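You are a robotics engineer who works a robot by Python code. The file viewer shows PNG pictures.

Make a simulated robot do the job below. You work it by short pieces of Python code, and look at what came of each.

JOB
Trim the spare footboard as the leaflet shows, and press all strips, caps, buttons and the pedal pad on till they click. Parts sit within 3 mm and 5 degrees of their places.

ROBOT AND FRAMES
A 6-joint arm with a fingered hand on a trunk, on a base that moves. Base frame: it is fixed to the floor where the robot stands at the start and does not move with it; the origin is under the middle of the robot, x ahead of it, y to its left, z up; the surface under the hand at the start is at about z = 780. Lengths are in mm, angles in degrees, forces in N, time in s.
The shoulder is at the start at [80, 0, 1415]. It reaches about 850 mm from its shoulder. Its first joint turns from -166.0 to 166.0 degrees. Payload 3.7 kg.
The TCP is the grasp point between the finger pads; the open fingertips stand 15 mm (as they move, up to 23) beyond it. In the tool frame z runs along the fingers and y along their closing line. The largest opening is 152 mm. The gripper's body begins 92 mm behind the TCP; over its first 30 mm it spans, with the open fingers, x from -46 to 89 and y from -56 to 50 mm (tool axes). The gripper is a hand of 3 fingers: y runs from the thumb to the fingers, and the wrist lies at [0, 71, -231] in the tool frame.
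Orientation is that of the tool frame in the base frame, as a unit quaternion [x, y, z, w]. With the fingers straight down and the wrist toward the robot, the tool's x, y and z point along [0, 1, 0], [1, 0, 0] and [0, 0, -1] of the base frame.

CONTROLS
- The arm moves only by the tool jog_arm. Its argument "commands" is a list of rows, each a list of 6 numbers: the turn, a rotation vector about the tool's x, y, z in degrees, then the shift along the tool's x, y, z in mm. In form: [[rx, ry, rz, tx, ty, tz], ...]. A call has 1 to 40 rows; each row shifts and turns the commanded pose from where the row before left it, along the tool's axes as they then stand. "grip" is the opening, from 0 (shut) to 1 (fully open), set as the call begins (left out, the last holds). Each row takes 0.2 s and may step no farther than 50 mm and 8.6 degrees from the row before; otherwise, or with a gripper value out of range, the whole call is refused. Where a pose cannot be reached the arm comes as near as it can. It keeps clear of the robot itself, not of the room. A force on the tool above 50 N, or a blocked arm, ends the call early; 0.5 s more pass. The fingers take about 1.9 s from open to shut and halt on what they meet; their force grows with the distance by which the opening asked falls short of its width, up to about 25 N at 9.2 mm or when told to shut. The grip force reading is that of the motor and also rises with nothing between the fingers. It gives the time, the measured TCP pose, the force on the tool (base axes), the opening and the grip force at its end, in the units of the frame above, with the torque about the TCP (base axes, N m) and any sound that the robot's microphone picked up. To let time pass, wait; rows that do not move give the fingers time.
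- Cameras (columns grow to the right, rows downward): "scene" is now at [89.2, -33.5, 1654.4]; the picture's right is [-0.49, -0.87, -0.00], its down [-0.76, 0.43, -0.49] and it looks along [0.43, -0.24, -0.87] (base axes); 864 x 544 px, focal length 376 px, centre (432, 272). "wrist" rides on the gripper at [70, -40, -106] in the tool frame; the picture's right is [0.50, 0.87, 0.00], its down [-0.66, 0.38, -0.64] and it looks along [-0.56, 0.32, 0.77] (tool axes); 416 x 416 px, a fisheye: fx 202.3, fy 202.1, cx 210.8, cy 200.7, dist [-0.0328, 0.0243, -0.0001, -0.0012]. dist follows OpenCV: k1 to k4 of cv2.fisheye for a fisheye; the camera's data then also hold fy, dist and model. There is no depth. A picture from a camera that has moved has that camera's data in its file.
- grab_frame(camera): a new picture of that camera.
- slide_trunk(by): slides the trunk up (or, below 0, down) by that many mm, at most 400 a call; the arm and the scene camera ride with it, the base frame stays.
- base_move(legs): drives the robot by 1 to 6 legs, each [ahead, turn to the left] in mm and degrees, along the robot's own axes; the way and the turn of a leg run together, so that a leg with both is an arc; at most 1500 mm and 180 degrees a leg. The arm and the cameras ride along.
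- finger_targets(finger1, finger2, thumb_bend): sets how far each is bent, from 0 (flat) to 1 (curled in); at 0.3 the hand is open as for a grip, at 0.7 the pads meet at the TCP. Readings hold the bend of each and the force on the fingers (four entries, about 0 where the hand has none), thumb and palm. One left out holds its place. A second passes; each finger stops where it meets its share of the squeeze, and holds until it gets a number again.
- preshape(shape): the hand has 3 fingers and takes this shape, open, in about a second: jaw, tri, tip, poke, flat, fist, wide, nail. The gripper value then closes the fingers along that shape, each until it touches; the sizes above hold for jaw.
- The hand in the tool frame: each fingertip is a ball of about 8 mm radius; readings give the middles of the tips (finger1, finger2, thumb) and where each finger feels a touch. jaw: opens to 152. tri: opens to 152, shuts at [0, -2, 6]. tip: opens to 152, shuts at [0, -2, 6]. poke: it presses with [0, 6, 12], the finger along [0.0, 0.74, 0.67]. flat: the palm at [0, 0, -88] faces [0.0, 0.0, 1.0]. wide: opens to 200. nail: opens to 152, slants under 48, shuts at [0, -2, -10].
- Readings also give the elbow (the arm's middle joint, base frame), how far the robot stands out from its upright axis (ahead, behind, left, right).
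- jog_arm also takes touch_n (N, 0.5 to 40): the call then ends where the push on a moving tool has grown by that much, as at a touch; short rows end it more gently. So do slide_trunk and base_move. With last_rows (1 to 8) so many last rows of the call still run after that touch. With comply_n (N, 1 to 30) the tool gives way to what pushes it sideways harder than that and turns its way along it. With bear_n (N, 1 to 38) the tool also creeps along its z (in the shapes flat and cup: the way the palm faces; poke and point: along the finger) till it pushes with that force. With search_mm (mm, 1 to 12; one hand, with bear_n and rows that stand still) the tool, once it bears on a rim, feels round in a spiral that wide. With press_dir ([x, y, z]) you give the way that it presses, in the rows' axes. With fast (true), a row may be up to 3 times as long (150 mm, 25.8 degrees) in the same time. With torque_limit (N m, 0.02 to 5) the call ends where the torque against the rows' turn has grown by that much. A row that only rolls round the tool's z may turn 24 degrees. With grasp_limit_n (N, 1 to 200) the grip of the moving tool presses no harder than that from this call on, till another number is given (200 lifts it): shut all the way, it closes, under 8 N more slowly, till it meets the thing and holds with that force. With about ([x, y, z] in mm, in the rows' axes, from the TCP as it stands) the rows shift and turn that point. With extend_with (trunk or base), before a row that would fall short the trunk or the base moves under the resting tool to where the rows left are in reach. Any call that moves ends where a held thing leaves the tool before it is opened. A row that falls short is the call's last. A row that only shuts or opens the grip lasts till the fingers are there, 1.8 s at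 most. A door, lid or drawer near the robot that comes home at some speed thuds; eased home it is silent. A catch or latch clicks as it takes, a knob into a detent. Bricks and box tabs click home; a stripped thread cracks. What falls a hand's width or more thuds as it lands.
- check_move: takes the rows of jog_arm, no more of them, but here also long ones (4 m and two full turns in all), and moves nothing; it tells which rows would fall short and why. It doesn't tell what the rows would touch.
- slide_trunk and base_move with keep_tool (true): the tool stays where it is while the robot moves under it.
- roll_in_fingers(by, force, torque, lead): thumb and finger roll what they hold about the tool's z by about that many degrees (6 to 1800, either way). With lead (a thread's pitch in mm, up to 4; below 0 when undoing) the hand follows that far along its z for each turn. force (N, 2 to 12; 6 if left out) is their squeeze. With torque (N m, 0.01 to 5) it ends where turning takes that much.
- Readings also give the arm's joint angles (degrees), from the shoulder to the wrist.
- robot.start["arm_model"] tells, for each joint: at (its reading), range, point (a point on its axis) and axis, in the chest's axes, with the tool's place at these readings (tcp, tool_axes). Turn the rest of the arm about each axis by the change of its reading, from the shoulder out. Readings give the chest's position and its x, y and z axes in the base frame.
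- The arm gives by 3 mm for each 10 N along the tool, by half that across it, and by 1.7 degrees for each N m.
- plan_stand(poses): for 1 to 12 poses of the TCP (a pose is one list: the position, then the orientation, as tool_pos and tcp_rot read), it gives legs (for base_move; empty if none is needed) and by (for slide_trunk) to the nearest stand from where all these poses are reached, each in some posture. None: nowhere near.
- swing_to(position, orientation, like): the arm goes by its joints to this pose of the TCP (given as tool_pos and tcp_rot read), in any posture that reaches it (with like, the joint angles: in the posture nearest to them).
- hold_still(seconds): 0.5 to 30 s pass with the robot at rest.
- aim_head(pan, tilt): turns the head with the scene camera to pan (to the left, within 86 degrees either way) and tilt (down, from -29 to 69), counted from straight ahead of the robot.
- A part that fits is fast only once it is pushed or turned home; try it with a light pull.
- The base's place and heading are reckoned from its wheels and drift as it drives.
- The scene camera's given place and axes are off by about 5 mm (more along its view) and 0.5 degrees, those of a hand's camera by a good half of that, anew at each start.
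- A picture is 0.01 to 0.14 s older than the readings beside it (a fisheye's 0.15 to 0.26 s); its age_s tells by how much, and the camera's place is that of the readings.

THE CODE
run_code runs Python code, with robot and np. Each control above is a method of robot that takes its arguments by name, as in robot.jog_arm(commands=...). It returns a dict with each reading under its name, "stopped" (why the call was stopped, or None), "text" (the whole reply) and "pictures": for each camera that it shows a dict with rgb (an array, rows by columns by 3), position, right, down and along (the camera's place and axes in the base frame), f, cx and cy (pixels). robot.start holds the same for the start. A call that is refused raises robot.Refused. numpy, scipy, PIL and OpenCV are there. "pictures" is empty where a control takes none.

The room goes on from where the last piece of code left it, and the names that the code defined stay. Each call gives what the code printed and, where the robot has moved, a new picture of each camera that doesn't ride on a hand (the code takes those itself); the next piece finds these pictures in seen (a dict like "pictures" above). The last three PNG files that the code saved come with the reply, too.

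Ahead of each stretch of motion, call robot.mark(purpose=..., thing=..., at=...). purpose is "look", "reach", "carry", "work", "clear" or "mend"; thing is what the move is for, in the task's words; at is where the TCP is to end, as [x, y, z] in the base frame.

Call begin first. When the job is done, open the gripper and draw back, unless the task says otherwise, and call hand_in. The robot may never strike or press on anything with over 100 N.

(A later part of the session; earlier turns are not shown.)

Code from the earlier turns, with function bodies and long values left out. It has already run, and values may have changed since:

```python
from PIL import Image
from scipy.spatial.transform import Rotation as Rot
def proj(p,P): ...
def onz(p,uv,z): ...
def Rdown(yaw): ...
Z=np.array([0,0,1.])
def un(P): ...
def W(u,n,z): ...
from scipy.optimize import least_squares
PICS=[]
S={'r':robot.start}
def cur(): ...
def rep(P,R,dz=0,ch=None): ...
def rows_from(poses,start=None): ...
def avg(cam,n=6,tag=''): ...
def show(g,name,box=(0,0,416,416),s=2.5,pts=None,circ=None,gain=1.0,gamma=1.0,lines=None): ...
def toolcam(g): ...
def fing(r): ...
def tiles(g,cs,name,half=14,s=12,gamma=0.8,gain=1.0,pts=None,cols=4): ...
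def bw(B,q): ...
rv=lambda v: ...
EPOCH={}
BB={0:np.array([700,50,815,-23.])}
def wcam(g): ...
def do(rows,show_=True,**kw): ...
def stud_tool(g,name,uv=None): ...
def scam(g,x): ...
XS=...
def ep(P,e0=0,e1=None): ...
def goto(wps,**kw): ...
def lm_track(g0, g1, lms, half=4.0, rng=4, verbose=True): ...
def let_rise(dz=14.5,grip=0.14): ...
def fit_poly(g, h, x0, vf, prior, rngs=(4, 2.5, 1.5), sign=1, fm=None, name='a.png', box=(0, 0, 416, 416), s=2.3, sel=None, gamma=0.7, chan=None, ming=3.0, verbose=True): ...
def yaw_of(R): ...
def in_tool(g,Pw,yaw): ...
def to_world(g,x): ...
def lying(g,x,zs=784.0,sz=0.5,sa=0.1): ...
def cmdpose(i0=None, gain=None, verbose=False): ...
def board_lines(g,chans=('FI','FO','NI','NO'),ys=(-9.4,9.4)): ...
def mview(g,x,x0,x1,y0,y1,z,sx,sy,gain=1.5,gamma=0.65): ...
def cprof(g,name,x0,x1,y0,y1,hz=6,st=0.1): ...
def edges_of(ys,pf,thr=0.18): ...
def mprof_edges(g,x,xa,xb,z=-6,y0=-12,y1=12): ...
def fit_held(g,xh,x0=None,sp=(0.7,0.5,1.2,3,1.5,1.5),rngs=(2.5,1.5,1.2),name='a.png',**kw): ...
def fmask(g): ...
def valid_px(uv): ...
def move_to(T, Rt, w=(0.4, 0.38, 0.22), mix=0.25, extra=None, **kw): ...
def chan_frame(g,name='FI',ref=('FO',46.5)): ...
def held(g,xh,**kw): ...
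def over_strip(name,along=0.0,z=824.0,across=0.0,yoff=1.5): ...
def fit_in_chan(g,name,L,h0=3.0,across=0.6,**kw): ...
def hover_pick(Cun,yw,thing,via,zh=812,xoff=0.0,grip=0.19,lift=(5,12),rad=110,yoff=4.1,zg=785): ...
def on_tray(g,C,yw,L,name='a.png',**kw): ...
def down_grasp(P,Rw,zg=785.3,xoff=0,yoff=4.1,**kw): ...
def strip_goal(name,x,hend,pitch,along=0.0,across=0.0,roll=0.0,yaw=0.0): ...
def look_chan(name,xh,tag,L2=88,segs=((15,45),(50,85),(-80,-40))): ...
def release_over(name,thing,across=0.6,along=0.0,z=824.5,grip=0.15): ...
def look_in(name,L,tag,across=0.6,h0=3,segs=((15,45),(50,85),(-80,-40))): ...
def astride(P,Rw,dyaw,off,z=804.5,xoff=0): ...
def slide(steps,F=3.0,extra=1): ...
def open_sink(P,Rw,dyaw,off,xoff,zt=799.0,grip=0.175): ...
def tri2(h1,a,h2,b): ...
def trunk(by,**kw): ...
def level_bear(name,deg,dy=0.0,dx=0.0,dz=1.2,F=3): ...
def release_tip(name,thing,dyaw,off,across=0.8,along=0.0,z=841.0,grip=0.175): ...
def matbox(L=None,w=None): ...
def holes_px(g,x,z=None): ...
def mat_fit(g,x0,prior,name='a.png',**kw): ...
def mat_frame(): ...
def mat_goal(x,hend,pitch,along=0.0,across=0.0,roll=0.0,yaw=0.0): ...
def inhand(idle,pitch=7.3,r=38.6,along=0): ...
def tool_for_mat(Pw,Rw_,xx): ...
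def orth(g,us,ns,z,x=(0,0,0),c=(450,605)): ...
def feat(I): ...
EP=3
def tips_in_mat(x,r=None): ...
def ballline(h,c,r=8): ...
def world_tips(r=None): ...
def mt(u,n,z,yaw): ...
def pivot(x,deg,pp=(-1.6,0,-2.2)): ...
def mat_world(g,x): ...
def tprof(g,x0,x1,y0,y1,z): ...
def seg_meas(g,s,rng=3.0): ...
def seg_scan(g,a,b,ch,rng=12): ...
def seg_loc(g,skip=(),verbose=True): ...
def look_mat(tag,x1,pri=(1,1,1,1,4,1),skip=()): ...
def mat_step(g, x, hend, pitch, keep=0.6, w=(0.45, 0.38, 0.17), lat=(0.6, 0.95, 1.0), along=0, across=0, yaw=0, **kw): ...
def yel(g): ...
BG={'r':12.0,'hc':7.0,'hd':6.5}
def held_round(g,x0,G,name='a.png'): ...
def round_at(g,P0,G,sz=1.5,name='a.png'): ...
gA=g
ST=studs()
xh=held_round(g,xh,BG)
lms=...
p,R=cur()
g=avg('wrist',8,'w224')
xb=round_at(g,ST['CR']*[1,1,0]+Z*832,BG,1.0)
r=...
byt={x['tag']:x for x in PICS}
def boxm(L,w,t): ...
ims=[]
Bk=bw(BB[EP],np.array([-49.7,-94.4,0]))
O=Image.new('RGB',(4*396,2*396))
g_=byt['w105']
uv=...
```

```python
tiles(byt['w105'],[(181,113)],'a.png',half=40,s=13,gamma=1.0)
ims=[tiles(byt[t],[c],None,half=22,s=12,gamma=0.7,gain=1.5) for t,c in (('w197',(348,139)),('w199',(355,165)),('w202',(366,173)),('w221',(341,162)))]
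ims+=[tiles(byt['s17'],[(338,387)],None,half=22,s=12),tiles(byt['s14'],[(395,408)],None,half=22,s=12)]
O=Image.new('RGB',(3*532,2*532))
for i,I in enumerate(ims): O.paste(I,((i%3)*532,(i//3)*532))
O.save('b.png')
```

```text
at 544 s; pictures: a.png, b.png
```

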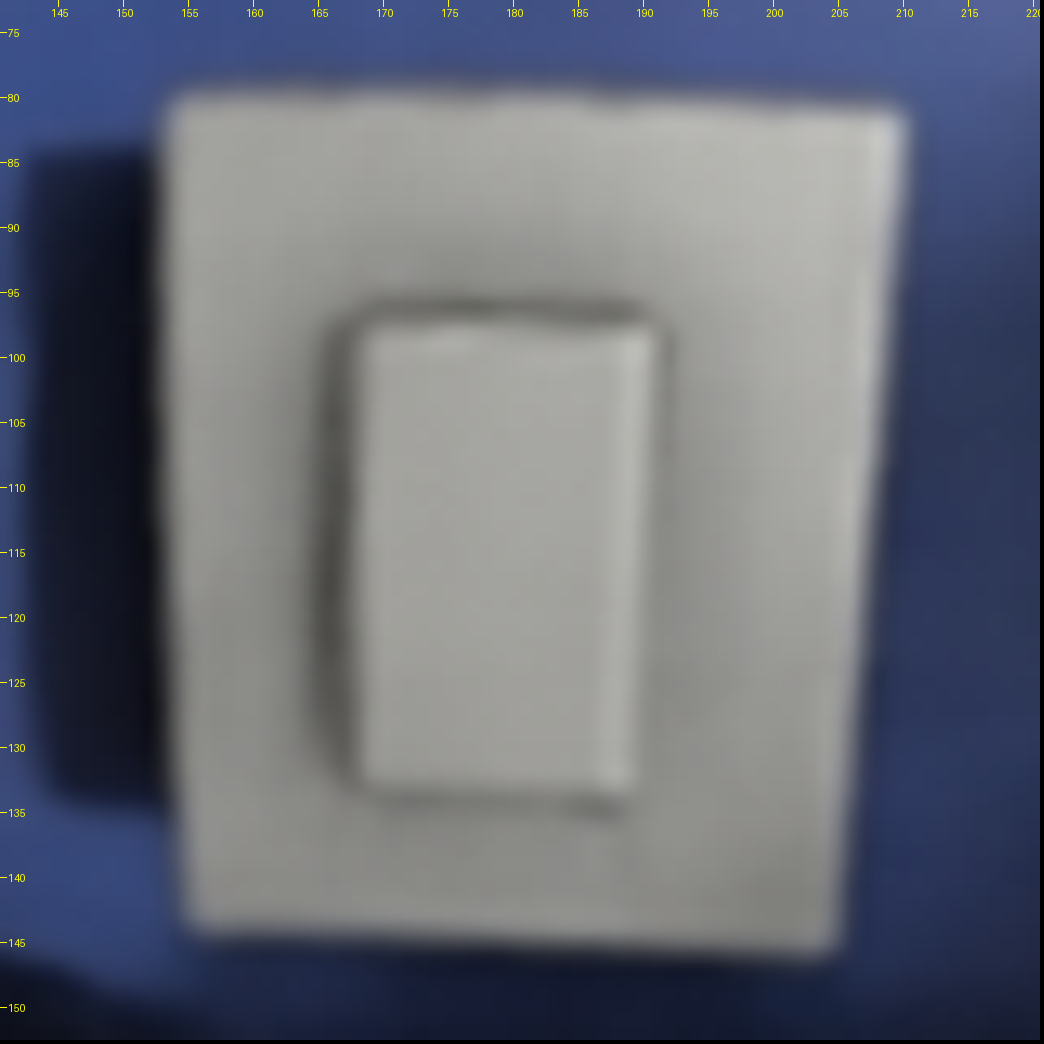

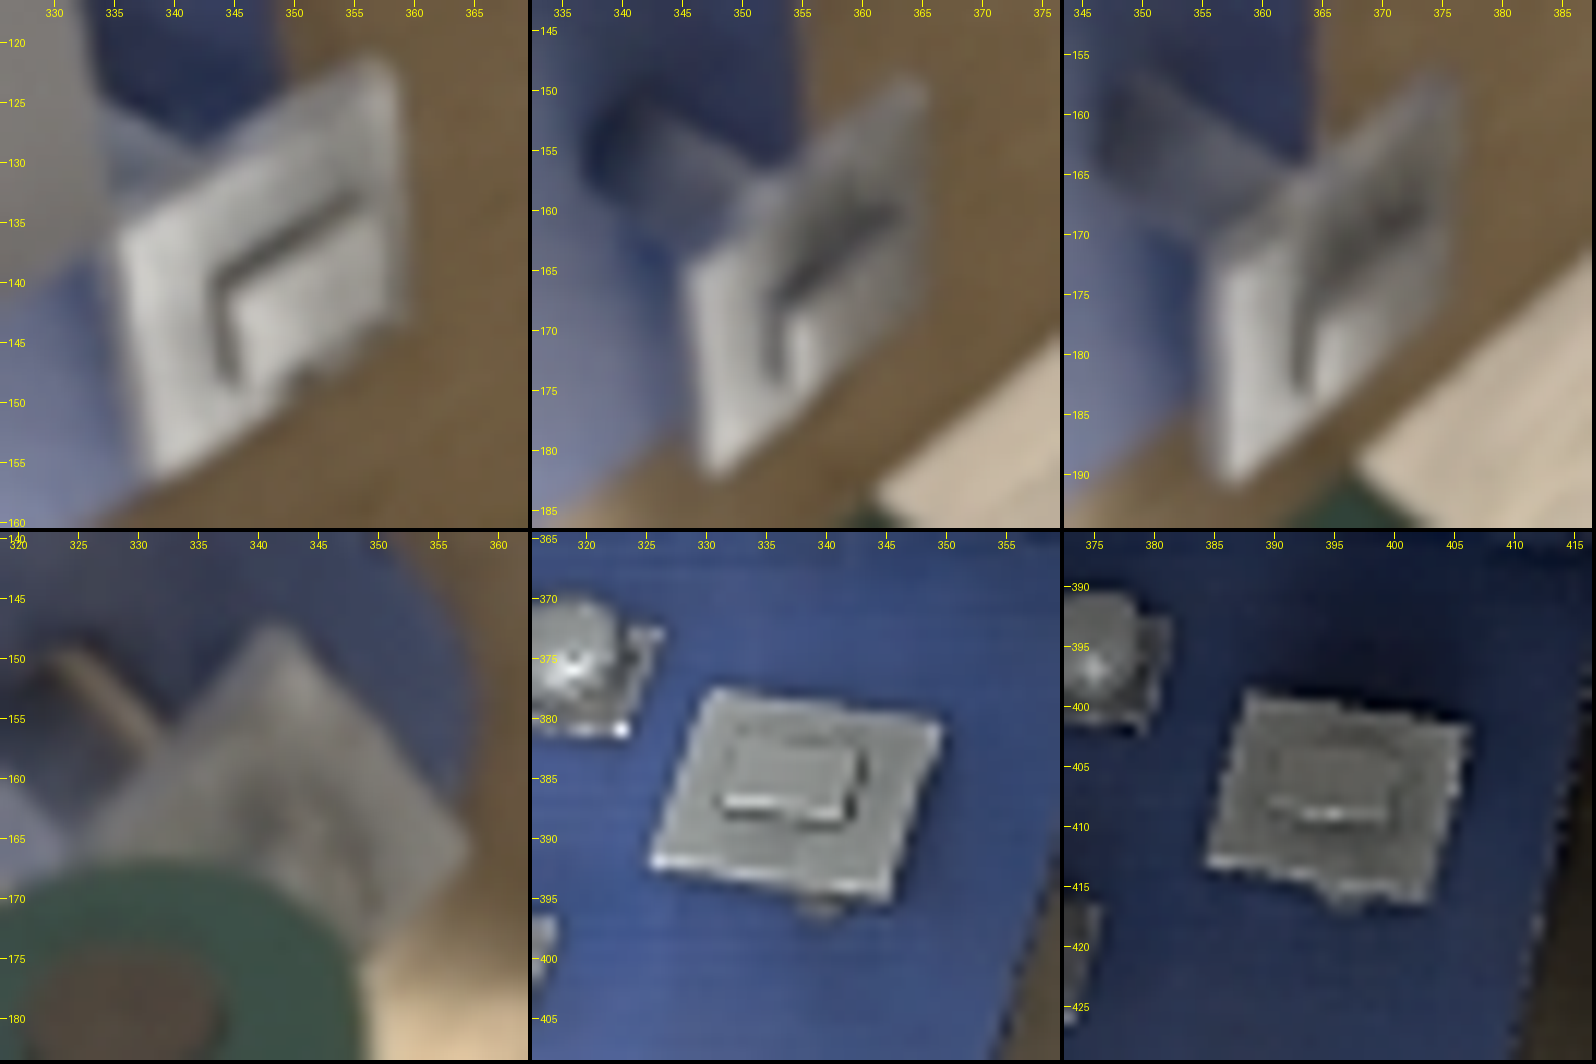

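```python
C,Rc_=mat_frame(); sgn={'FR':(1,-1),'NR':(1,1),'NL':(-1,1),'FL':(-1,-1)}
ob=[('w105',1,{'FR':(153.2,79.7),'NR':(210.5,80.9),'NL':(205.0,146.2),'FL':(154.7,144.2)},{'FR':(168.2,97.6),'NR':(191.2,97.8),'NL':(189.4,133.6),'FL':(168.0,133.0)}),
('w197',3,{'FL':(335.6,136.2),'FR':(358.4,122.2),'NR':(359.6,143.5),'NL':(338.2,157.0)},{'FL':(344.6,141.0),'NL':(345.8,150.0)}),
('w199',3,{'FL':(345.6,164.8),'FR':(365.2,149.5),'NR':(365.0,168.5),'NL':(347.6,182.8)},{}),
('w202',3,{'FL':(356.6,173.0),'FR':(376.6,157.5),'NL':(357.0,191.6)},{}),
('w221',3,{'FR':(341.3,148.5),'NR':(358.0,166.0)},{}),
('s17',3,{'FL':(330.4,377.3),'FR':(349.9,380.3),'NR':(345.6,394.6),'NL':(325.4,391.8)},{})]
def bpts(x,k,boss):
    Rb_=Rc_@rv(x[3:6]); s=sgn[k]; q=np.array([s[0]*x[8]/2+x[11],s[1]*x[9]/2+x[12],-x[10]]) if boss else np.array([s[0]*x[6]/2,s[1]*x[7]/2,0])
    return C+Rc_@x[:3]+Rb_@q
def f(x):
    out=[]
    for i,(tag,e_,pl,bo) in enumerate(ob):
        g_=byt[tag]; h=wcam(g_) if tag[0]=='w' else scam(g_,XS); dd=x[13+3*i:16+3*i]
        for dct,bb in ((pl,False),(bo,True)):
            for k,uv in dct.items():
                P=bpts(x,k,bb)+dd; P=ep(P,3,e_) if e_!=3 else P; out+=list((proj(h,P)-uv)/0.5)
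        out+=list(dd/(0.8 if tag[0]=='w' else 2.0))
    return np.r_[out,x[11:13]/0.5]
c0=Rc_.T@(Bk-C); s=least_squares(f,np.r_[c0,0,0,0,38,30,20,12,3,0,0,np.zeros(18)],loss='soft_l1'); xk=s.x
print('centre',xk[:3].round(1),'rot',xk[3:6].round(2),'plate',xk[6:8].round(1),'boss',xk[8:13].round(1),'rms px',np.sqrt((s.fun**2).mean())*0.5)
BKC=C+Rc_@xk[:3]; print(un(BKC),BKC[2])
# pad
def redch(g):
    im=g['rgb'].astype(np.float32)+4; s=(im[...,0]-im[...,1])/(im[...,0]+im[...,1]); h=dict(g); h['rgb']=np.repeat(np.clip(s*450,0,255)[...,None],3,2).astype(np.uint8); return h
g_=byt['w218']; x0=np.r_[in_tool(g_,W(-245,463,784),-112),37,27,10]
xp=fit_poly(redch(g_),toolcam(g_),x0,lambda x:boxm(*x[6:9]),lambda x:np.r_[lying(g_,x,784.3),(x[6:9]-x0[6:9])/3],sign=-1,fm=fmask(g_),name='a.png',box=(340,115,416,195),s=10,chan=(1,0,0),rngs=(5,3,2))
P,Rw=to_world(g_,xp); print(un(P),yaw_of(Rw))
```

```text
centre [167.8  94.4 -13.1] rot [-0.76 -0.55 -0.26] plate [35.8 28. ] boss [18.7 11.   4.4 -0.1  0.1] rms px 0.23304785296612143
[285.5431936  510.93228535] 835.0645354393015
fit [ 93.3  103.61  16.63   0.25  -0.21 -30.99  33.91  25.89  10.47] n 61 (ends 39) med -0.03 mad 0.19
[-244.359315    466.94188508] -112.12444160841657
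at 544 s; pictures: a.png
```

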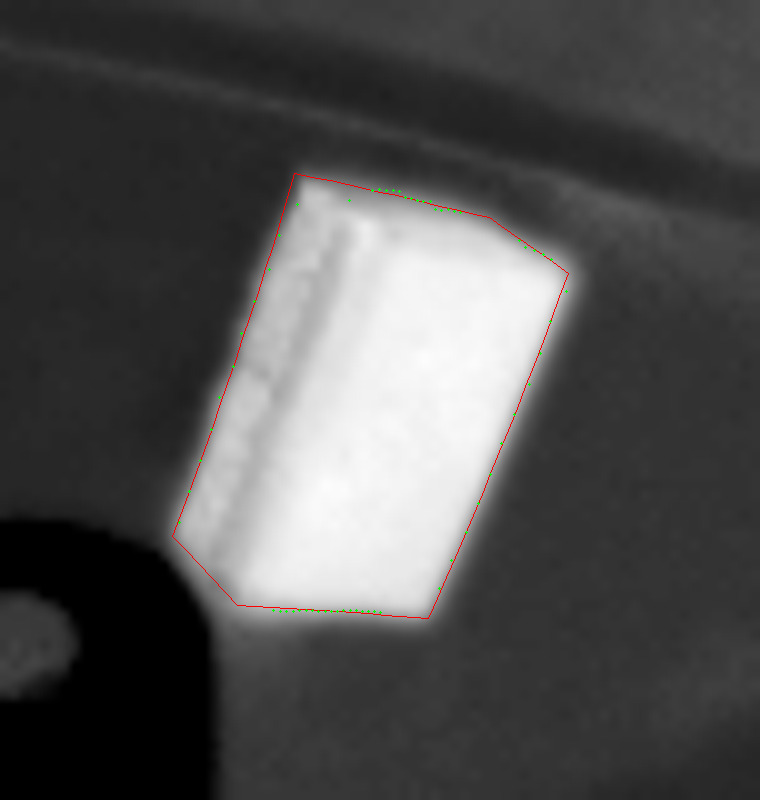

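```python
PAD=(36.0,28.0,11.0)
XP=np.array([9.5,-5.6,-2.4,0,0,-30.35])
Pp_=W(-244.5,465,784.4); Tp,Rp=tool_for_mat(Pp_,Rdown(-112.1),XP); Tq,Rq=tool_for_mat(BKC,Rdown(BB[EP][3]),XP)
print(un(Tp),Tp[2],yaw_of(Rp),un(Tq),Tq[2],yaw_of(Rq))
for dz in (60,80,100,120):
    print(dz,'pick',rep(Tp,Rp,dz)[:44],'| up',rep(Tp+Z*45,Rp,dz)[:44],'| place',rep(Tq,Rq,dz)[:44],'| up',rep(Tq+Z*35,Rq,dz)[:44],'| mid',rep(W(60,540,850),Rdown(-90),dz)[:44])
```

```text
[-244.31942724  476.02621392] 782.0 -142.45 [296.56915124 510.73668887] 832.6645354393015 -52.37193097498855
60 pick [31, 18, 96, -41, -104, -111] e0.0 elb [-30, | up [31, 20, 102, -43, -110, -118] e0.0 elb [-39 | place [-55, 18, 107, -42, -109, -122] e0.0 elb [15 | up [-55, 21, 111, -44, -114, -127] e0.0 elb [16 | mid [-20, 11, 121, -45, -115, -126] e4.8 elb [76
80 pick [31, 17, 93, -41, -100, -109] e0.0 elb [-27, | up [31, 19, 100, -42, -107, -115] e0.0 elb [-34 | place [-55, 17, 104, -41, -106, -120] e0.0 elb [15 | up [-55, 20, 109, -42, -112, -125] e0.0 elb [16 | mid [-20, 10, 118, -44, -113, -123] e0.0 elb [74
100 pick [31, 16, 90, -40, -97, -106] e0.0 elb [-25,  | up [31, 18, 97, -41, -104, -112] e0.0 elb [-31, | place [-55, 16, 102, -40, -103, -117] e0.0 elb [14 | up [-55, 18, 106, -41, -109, -122] e0.0 elb [15 | mid [-20, 9, 116, -42, -110, -120] e0.0 elb [72,
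120 pick [31, 16, 86, -40, -94, -103] e0.0 elb [-24,  | up [31, 17, 94, -41, -101, -109] e0.0 elb [-28, | place [-55, 15, 99, -40, -100, -114] e0.0 elb [142 | up [-55, 17, 104, -41, -106, -119] e0.0 elb [15 | mid [-20, 7, 113, -42, -107, -117] e0.0 elb [70,
at 544 s; pictures: none, as the robot has not moved
```

```python
p,R=cur(); robot.mark(purpose='clear',thing='button',at=[float(v) for v in (p+Z*80).round(0)])
r=trunk(95); fing(r)
g=avg('wrist',8,'w225'); show(g,'b.png',s=2.3,gamma=0.7,lines=board_lines(g))
robot.mark(purpose='reach',thing='pedal pad',at=[float(v) for v in Tp.round(0)])
wps=[(W(40,565,885),Rdown(-80)),(Tp+Z*36,Rp)]
r=goto(wps,rad=200,grip=0.285,extra=[[0]*6])
g=avg('wrist',8,'w226'); show(g,'c.png',s=2.3,gamma=0.8)
def pad_fit(g,x0,prior,name='a.png',free=True,**kw):
    x0=np.r_[x0[:6],PAD]
    x=fit_poly(g,toolcam(g),x0,lambda x:boxm(*x[6:9]),lambda x:np.r_[prior(x),(x[6:9]-x0[6:9])/(1.5 if free else 0.02)],sign=-1,fm=fmask(g),name=name,box=(150,120,270,240),s=8,chan=(1.6,-1.6,0),rngs=(5,3,2),**kw)
    P,Rw=to_world(g,x); print('world',un(P).round(1),P[2].round(1),'yaw %.2f'%yaw_of(Rw),'tilt',np.degrees(Rw[2,:2]).round(1)); return x,P,Rw
xp,P,Rw=pad_fit(g,in_tool(g,Pp_,-112.1),lambda x:lying(g,x,784.3))
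```

```text
t 545.5 pos [690.7, 82.9, 922.2] un [344.8 604.2] yaw -22.02 z [-0.0022 -0.0039 -1.    ] F [0.6, 0.0, 0.2] T [0.0, 0.0, 0.01] w 0.2 gf 12.1 stop None {}
   tips [[6.1, 2.5, -9.5], [-6.5, 2.9, -8.3], [0.0, -6.8, -9.5]] ff [0.0, 0.0, 0.1, 0.0, 0.0, 0.0] bend [0.75, 0.75, 0.9]
max err 0.0 J6min -109 J7 -148..-112 J4min 97 elbow zmin 957 (n 294)
[[326, 602, 920], [293, 597, 916], [254, 593, 911], [215, 588, 906], [177, 582, 902], [139, 577, 897], [102, 571, 891], [65, 563, 885], [29, 556, 879], [-6, 547, 872], [-41, 538, 865], [-75, 529, 858], [-109, 518, 850], [-142, 508, 842], [-176, 497, 834], [-209, 487, 826], [-233, 480, 821], [-244, 476, 818]]
t 549.5 pos [341.8, -409.6, 818.6] un [-244.6  474.1] yaw -142.36 z [ 0.0045  0.     -1.    ] F [0.3, 0.6, 0.5] T [-0.01, -0.04, 0.01] w 45.9 gf 0.0 stop None {"joints allow a turn about the tool's z of": [20.0, -60.0]}
   tips [[26.4, 15.3, -9.4], [-26.6, 15.0, -10.2], [0.7, -29.4, -9.8]] ff [0.0, 0.0, 0.0, 0.0, 0.0, 0.0] bend [0.63, 0.63, 0.49]
fit [  7.79  -5.32  34.47   0.12   0.26 -28.36  35.2   26.97  10.11] n 66 (ends 44) med 0.00 mad 0.20
world [-245.8  465.1] 784.2 yaw -114.06 tilt [0. 0.]
at 550 s; pictures: scene, b.png, c.png, a.png
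```

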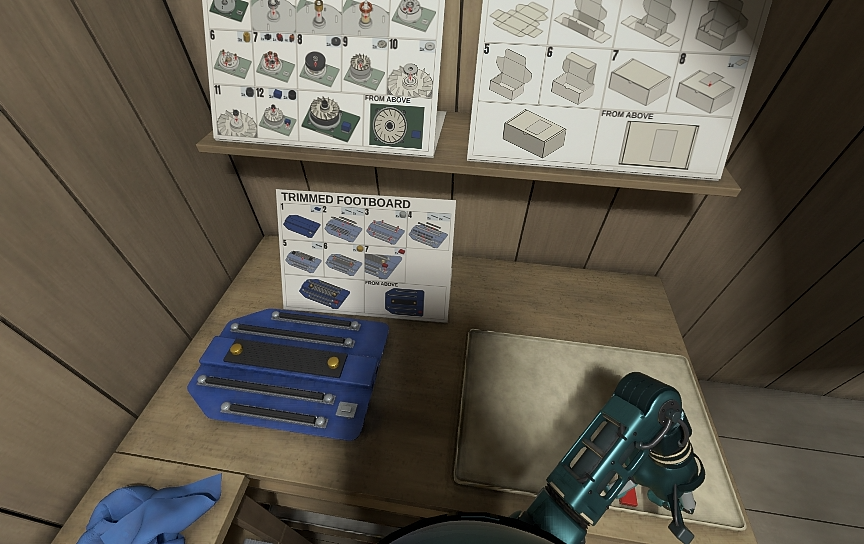

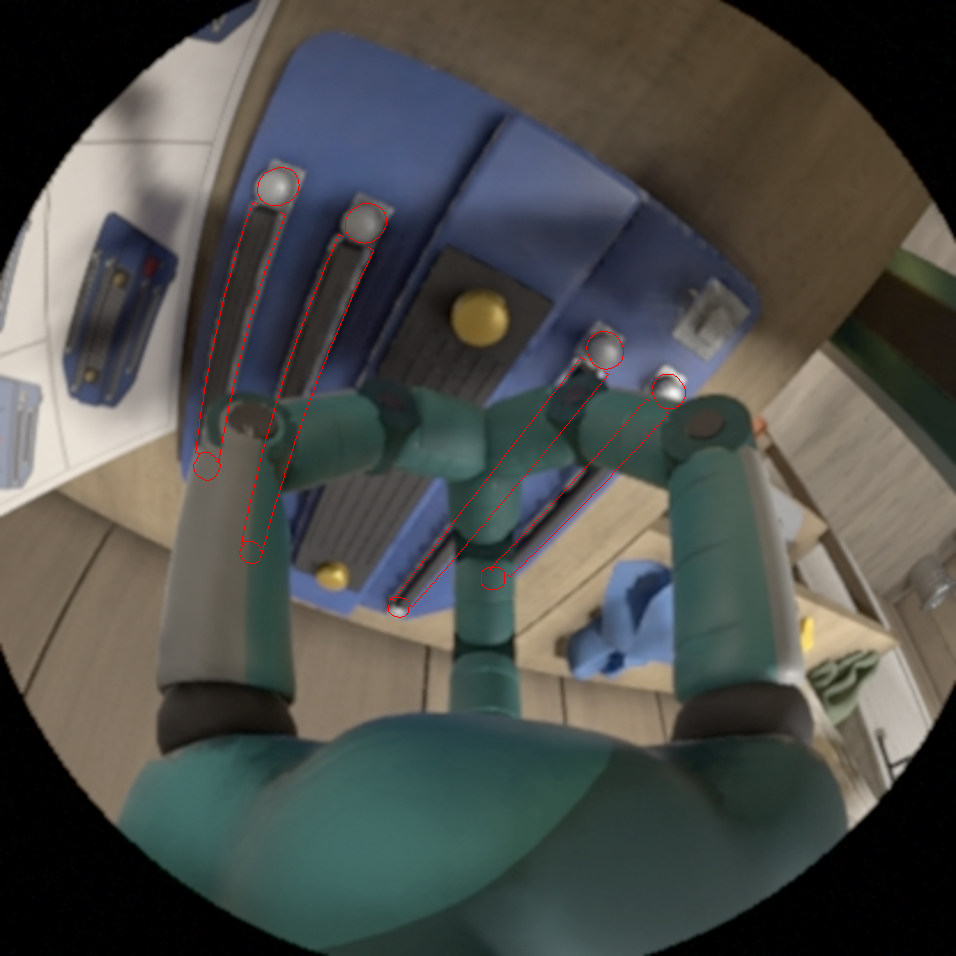

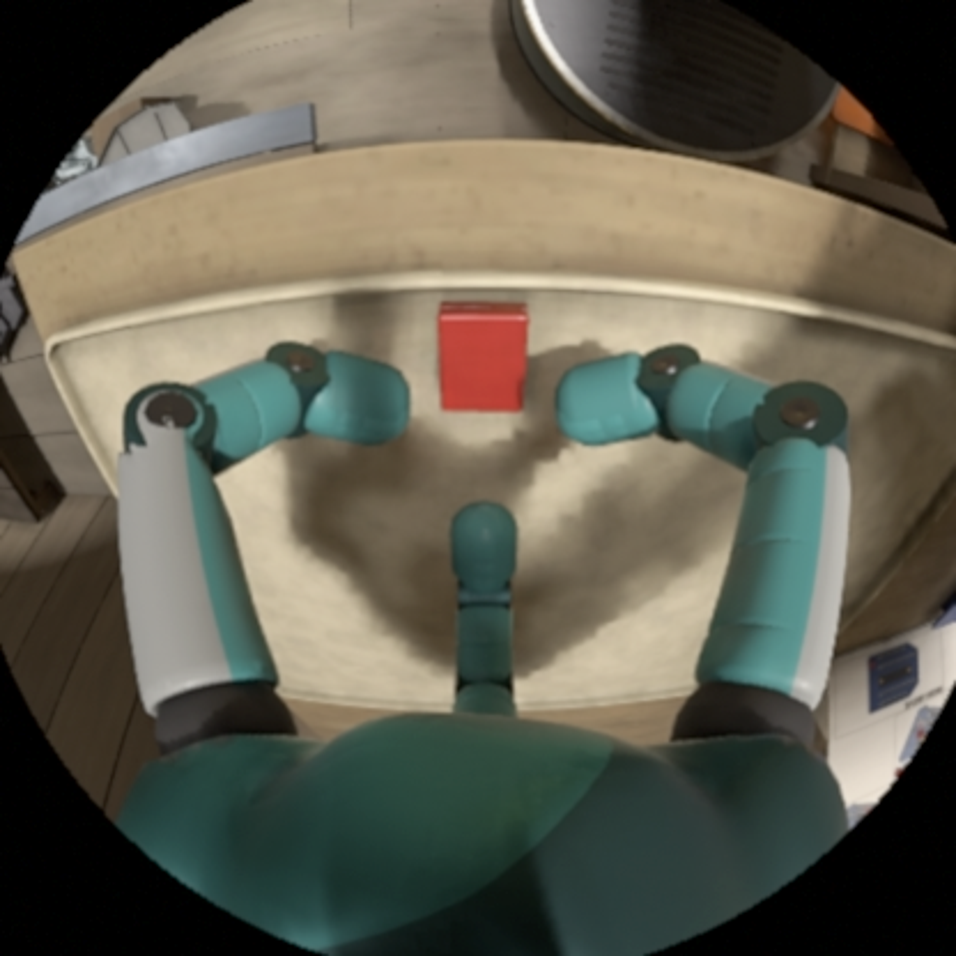

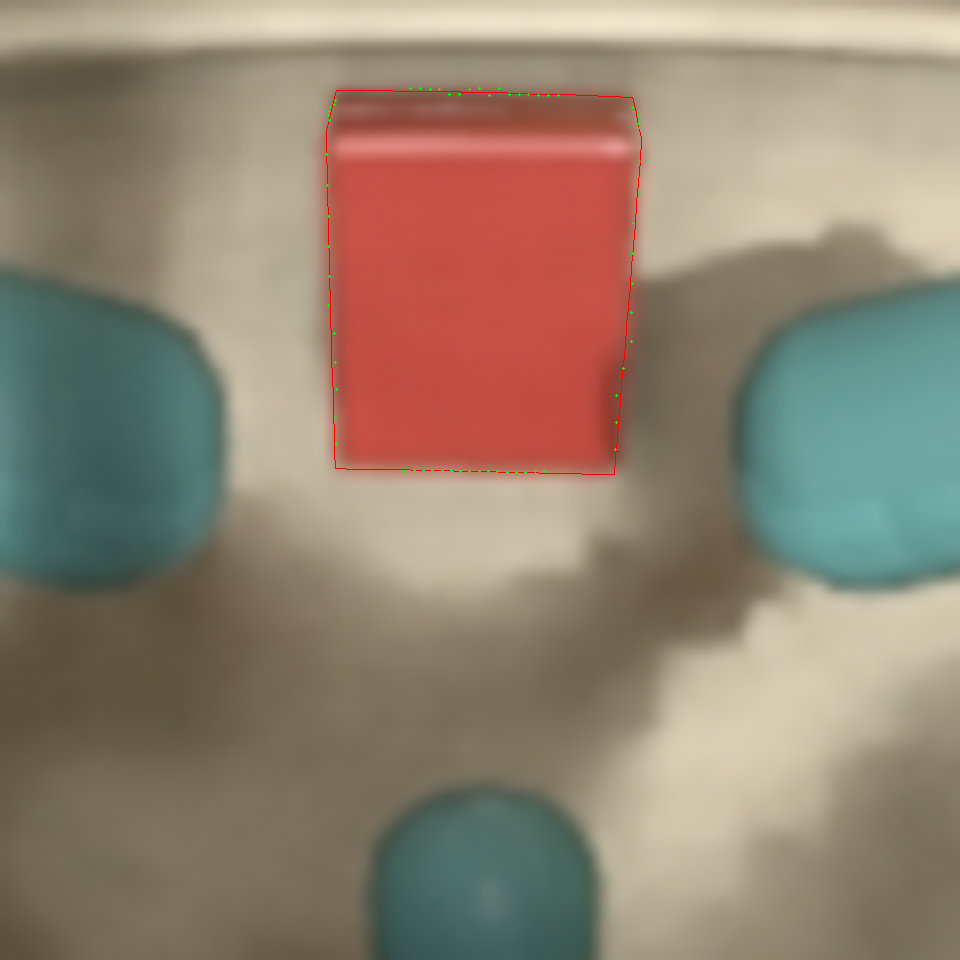

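```python
print('rim inner top',un(onz(wcam(g),(210,125.6),792.5)))
PAD=(35.5,27.3,10.3); Pp_=P.copy(); Pp_[2]=784.4
XP=np.array([9.1,-5.3,-2.4,0,0,-30.35]); Tp,Rp=tool_for_mat(Pp_,Rdown(-113.7),XP); print(un(Tp),Tp[2],yaw_of(Rp))
pc,Rc=cmdpose(); p,R=cur(); p0=pc+0.3*(p-pc); v=np.degrees(Rot.from_matrix(Rp@Rc.T).as_rotvec()); d=Tp-Z*0.8-p0
poses=[(p0+np.r_[d[:2]*a,d[2]*b],rv(a*v)@Rc) for a,b in ((0.45,0.2),(0.85,0.53),(1,0.83),(1,1))]
r=do(rows_from(poses,start=(p0,Rc)),grip=0.262); fing(r)
g=avg('wrist',8,'w227'); xp,P,Rw=pad_fit(g,in_tool(g,Pp_,-113.7),lambda x:lying(g,x,784.3),free=False); show(g,'c.png',s=2.3,gamma=0.8)
```

```text
rim inner top [-245.47766264  440.36263836]
[-245.95601942  475.65494112] 782.0 -144.04999999999998
t 550.7 pos [342.5, -411.8, 782.3] un [-246.3  475.6] yaw -144.10 z [-1.8e-03  9.0e-04 -1.0e+00] F [-0.8, 0.4, 6.1] T [0.03, 0.03, 0.0] w 39.4 gf 0.3 stop None {'touch': [[20.8, 12.4, -2.2], [-20.2, 12.0, -1.9], [-0.1, -28.0, -1.8]], "joints allow a turn about the tool's z of": [30.0, -60.0]}
   tips [[23.5, 14.0, -9.2], [-23.9, 13.8, -10.1], [-0.4, -27.8, -10.0]] ff [2.3, 1.6, 0.0, 0.0, 1.2, 0.0] bend [0.65, 0.65, 0.51]
fit [ 1.147e+01 -4.230e+00 -1.810e+00 -2.000e-02 -1.200e-01 -3.101e+01
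  3.550e+01  2.730e+01  1.030e+01] n 64 (ends 46) med 0.01 mad 0.18
world [-244.7  464.7] 784.2 yaw -113.08 tilt [-0. -0.]
at 551 s; pictures: scene, a.png, c.png
```

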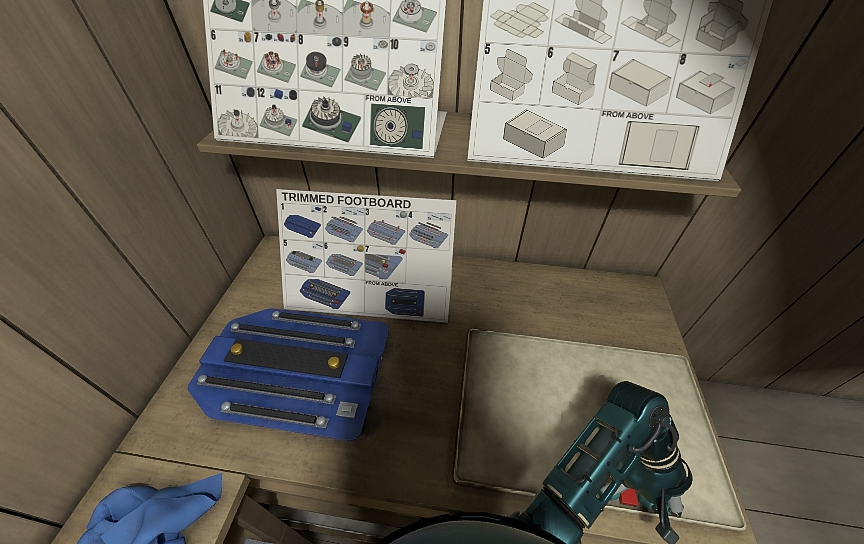

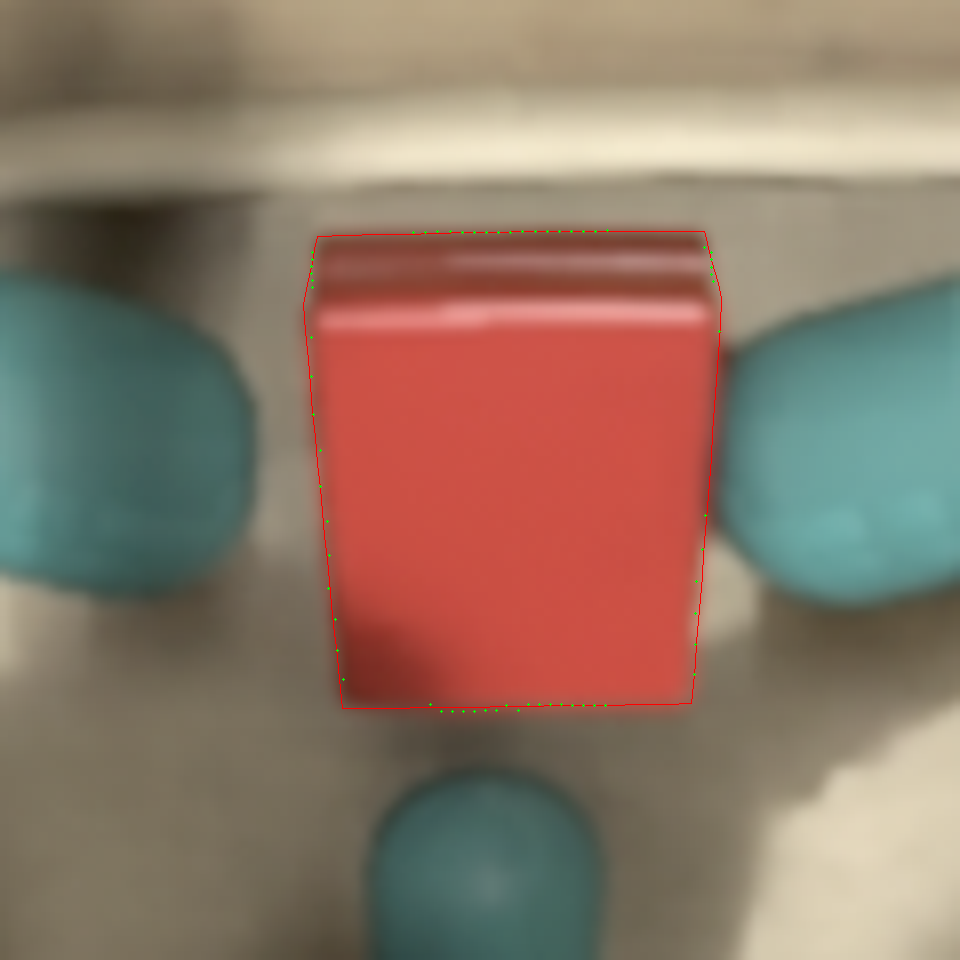

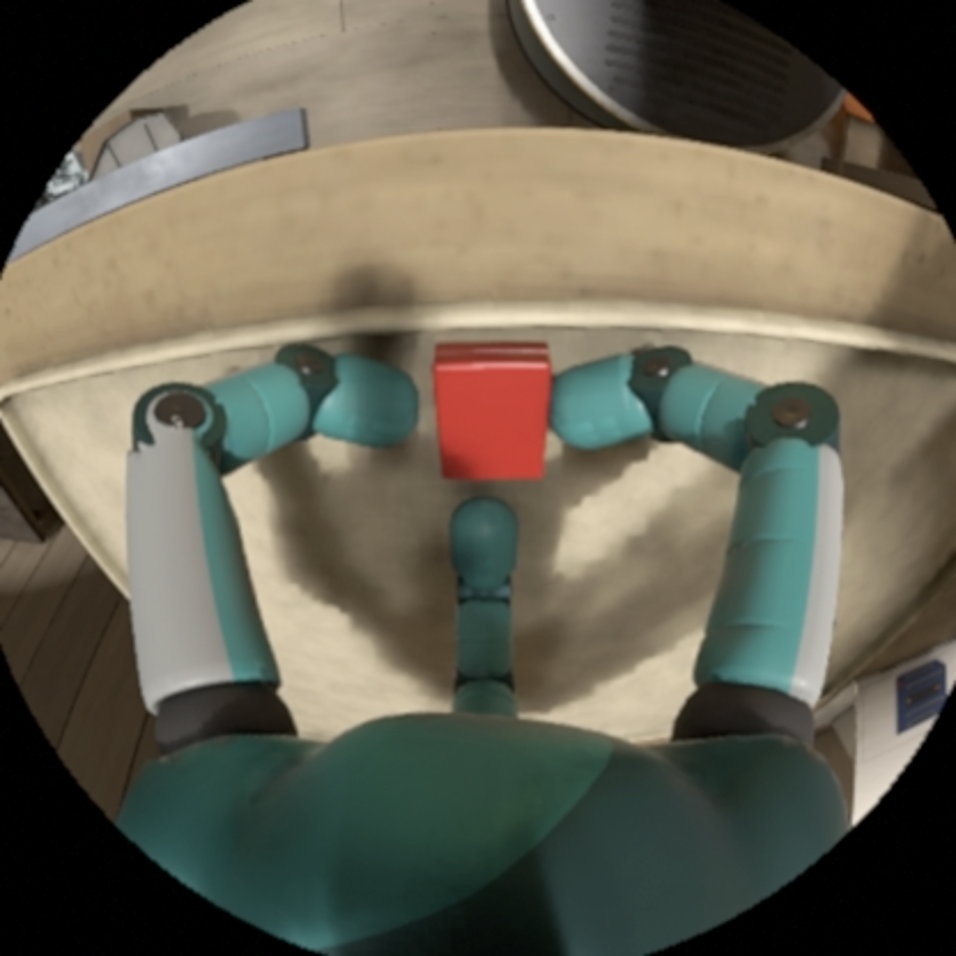

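```python
r=do([[0,0,0,0.9,1.3,-1.0]]+[[0]*6]*6,grip=0,grasp_limit_n=6,bear_n=2.5); fing(r)
g=avg('wrist',8,'w228'); xp,P,Rw=pad_fit(g,xp-np.r_[1,1.5,0,0,0,0,0,0,0],lambda x:lying(g,x,784.3),free=False); tips_in_mat(xp)
```

```text
t 552.6 pos [344.5, -410.8, 781.6] un [-244.6  477.1] yaw -144.10 z [-9.0e-04  2.7e-03 -1.0e+00] F [0.2, 0.1, 2.5] T [-0.01, 0.0, 0.01] w 22.9 gf 6.6 stop None {'mean force': [0.33, -0.19, 2.33], 'touch': [[20.6, 11.5, -2.7], [-2.5, 0.1, -5.4], [-1.5, -22.7, -1.7]], "joints allow a turn about the tool's z of": [30.0, -60.0]}
   tips [[20.8, 11.7, -9.9], [-4.6, 3.4, -10.0], [-0.4, -25.1, -10.0]] ff [0.7, 1.7, 0.0, 0.0, 1.1, 0.0] bend [0.67, 0.76, 0.52]
fit [ 11.39  -7.48  -2.96   0.1   -0.12 -27.09  35.5   27.3   10.3 ] n 34 (ends 23) med -0.00 mad 0.21
world [-245.6  463.3] 784.7 yaw -116.98 tilt [ 0. -0.]
tips in mat [[-0.4, 21.3, -7.0], [-19.2, 2.4, -7.0], [-2.5, -21.1, -7.0]] r [np.float64(23.9), np.float64(5.7), np.float64(25.1)] touch [[-0.4, 21.1, 0.2], [-15.8, 0.4, -2.4], [-4.5, -19.4, 1.3]]
at 553 s; pictures: scene, a.png
```

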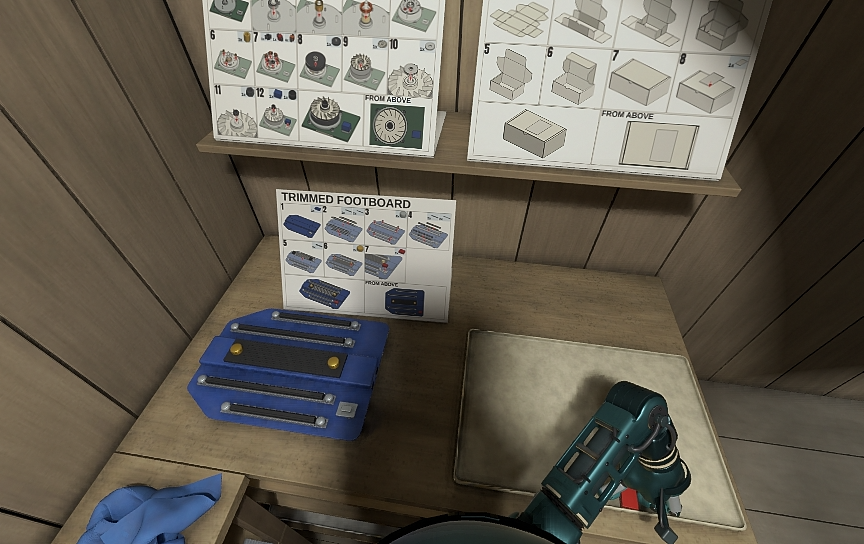

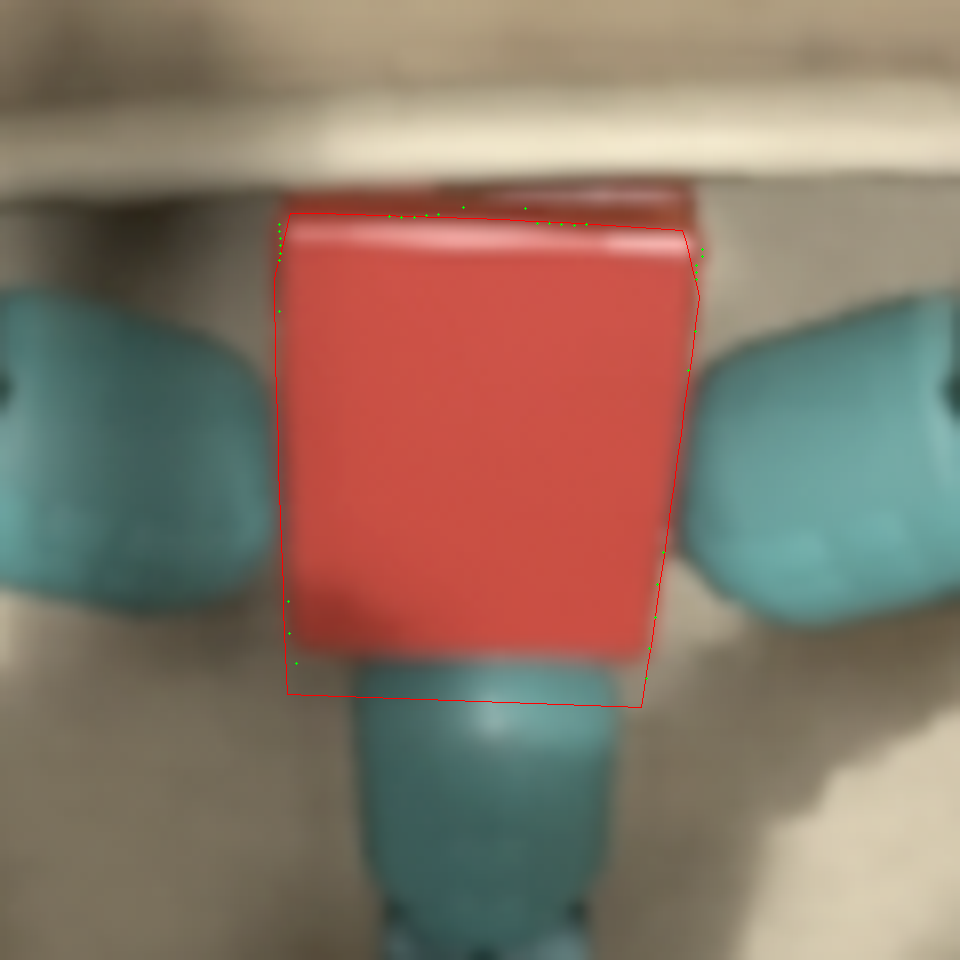

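```python
r=do([[0]*6]*3); fing(r)
g=avg('wrist',8,'w229'); x0=xp.copy(); x0[:2]+=np.array([0.863,-0.505])*4.5; x0[5]=-28.5
xp,P,Rw=pad_fit(g,x0,lambda x:lying(g,x,784.3),free=False,sel=lambda Pm,uv:Pm[2]<-9); tips_in_mat(xp)
```

```text
t 553.3 pos [344.2, -410.8, 781.6] un [-244.7  476.8] yaw -144.16 z [-0.0036  0.0018 -1.    ] F [0.1, -0.6, 2.2] T [-0.01, 0.03, 0.06] w 21.6 gf 5.6 stop None {'mean force': [-0.09, -0.83, 2.64], 'touch': [[17.9, 6.1, -4.4], [1.3, -1.4, -11.0], [3.3, -19.3, -4.5]], "joints allow a turn about the tool's z of": [30.0, -60.0]}
   tips [[20.8, 11.7, -9.9], [-5.5, 2.6, -11.8], [0.3, -22.6, -9.3]] ff [6.3, 1.9, 0.0, 0.1, 7.6, 0.1] bend [0.67, 0.76, 0.53]
fit [-3.170e+01  2.073e+01 -2.790e+00  3.000e-02 -2.100e-01 -2.814e+01
  3.550e+01  2.730e+01  1.030e+01] n 10 (ends 0) med 0.01 mad 0.12
world [-243.9  514.4] 784.3 yaw -115.96 tilt [ 0. -0.]
tips in mat [[50.5, 16.8, -7.3], [31.6, -3.6, -9.1], [48.6, -23.1, -6.7]] r [np.float64(23.9), np.float64(6.1), np.float64(22.6)] touch [[50.6, 10.5, -1.8], [39.5, -4.0, -8.4], [49.7, -18.8, -1.9]]
at 553 s; pictures: scene, a.png
```

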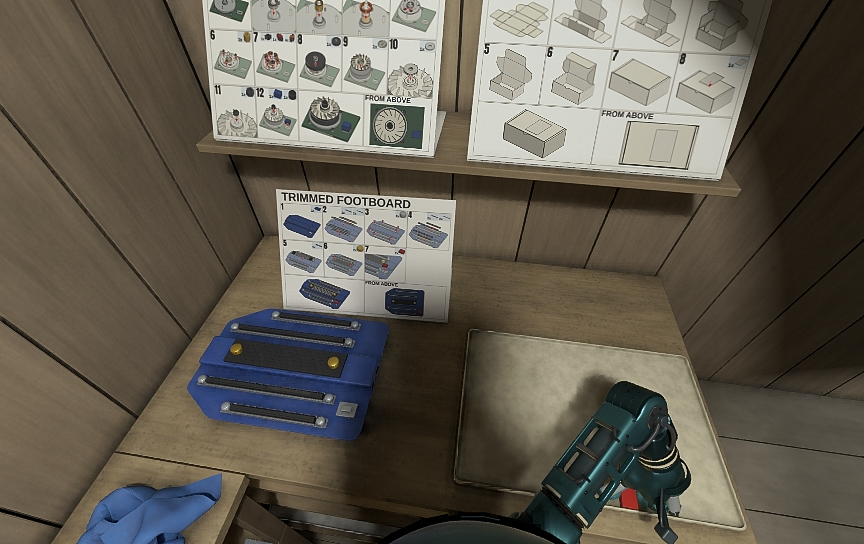

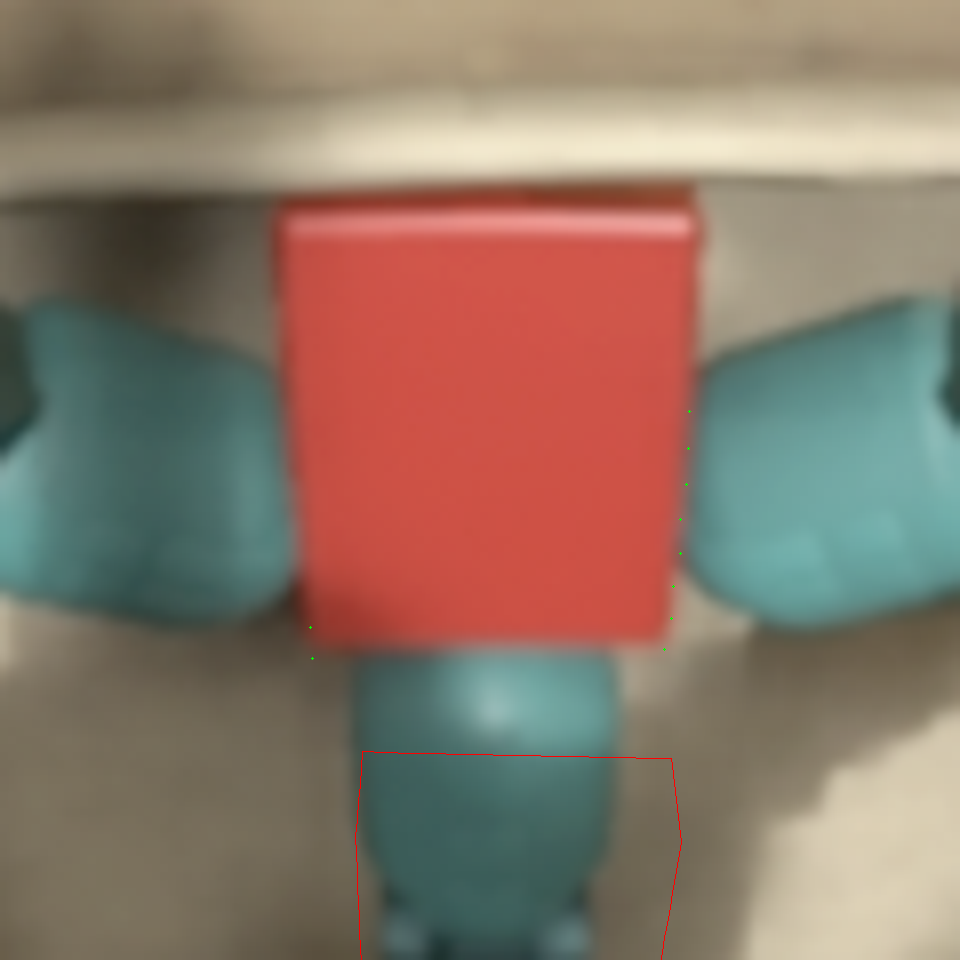

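```python
robot.mark(purpose='carry',thing='pedal pad',at=[float(v) for v in Tq.round(0)])
e=np.array([-0.863,0.505,0])
r=do([np.r_[0,0,0,e*1.2+[0,0,-3]],np.r_[0,0,0,e*1.2+[0,0,-6]],np.r_[0,0,0,e*1+[0,0,-9]],np.r_[0,0,0,e*0.5+[0,0,-6]]]); fing(r)
g=avg('wrist',8,'w230')
NOM=np.zeros((416,416),bool)
def pad_held(g,x0,name='a.png',pri=(3,3,0.7,1.5,3,3)):
    x0=np.array(x0[:6],float)
    x=fit_poly(g,toolcam(g),x0,lambda x:boxm(*PAD),lambda x:(x-x0)/np.array(pri),sign=-1,fm=NOM,name=name,box=(150,120,270,240),s=8,chan=(1.6,-1.6,0),rngs=(5,3,2))
    tips_in_mat(x); return x
xp=pad_held(g,[16.0,-9.6,-2.8,0,0,-29.8])
```

```text
t 554.5 pos [346.0, -411.6, 804.0] un [-244.8  478.8] yaw -144.16 z [-1.8e-03  9.0e-04 -1.0e+00] F [0.4, 0.2, -0.9] T [-0.06, 0.03, 0.0] w 20.8 gf 3.9 stop None {'touch': [[17.2, 6.1, -10.6], [1.2, -0.4, -10.9], [3.7, -18.3, -8.4]], "joints allow a turn about the tool's z of": [20.0, -60.0]}
   tips [[20.2, 12.2, -12.0], [-5.5, 2.6, -11.8], [0.3, -22.6, -9.3]] ff [3.3, 0.7, 0.0, 0.0, 3.3, 0.0] bend [0.68, 0.76, 0.53]
fit [ 16.15  -8.91  -2.    -0.41  -3.87 -29.8 ] n 68 (ends 46) med 0.01 mad 0.10
tips in mat [[-7.6, 20.4, -9.4], [-25.1, -0.7, -8.1], [-7.4, -19.7, -7.0]] r [np.float64(23.6), np.float64(6.1), np.float64(22.6)] touch [[-7.1, 13.6, -8.0], [-17.8, 0.0, -7.7], [-6.6, -14.3, -6.1]]
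at 555 s; pictures: scene, a.png
```

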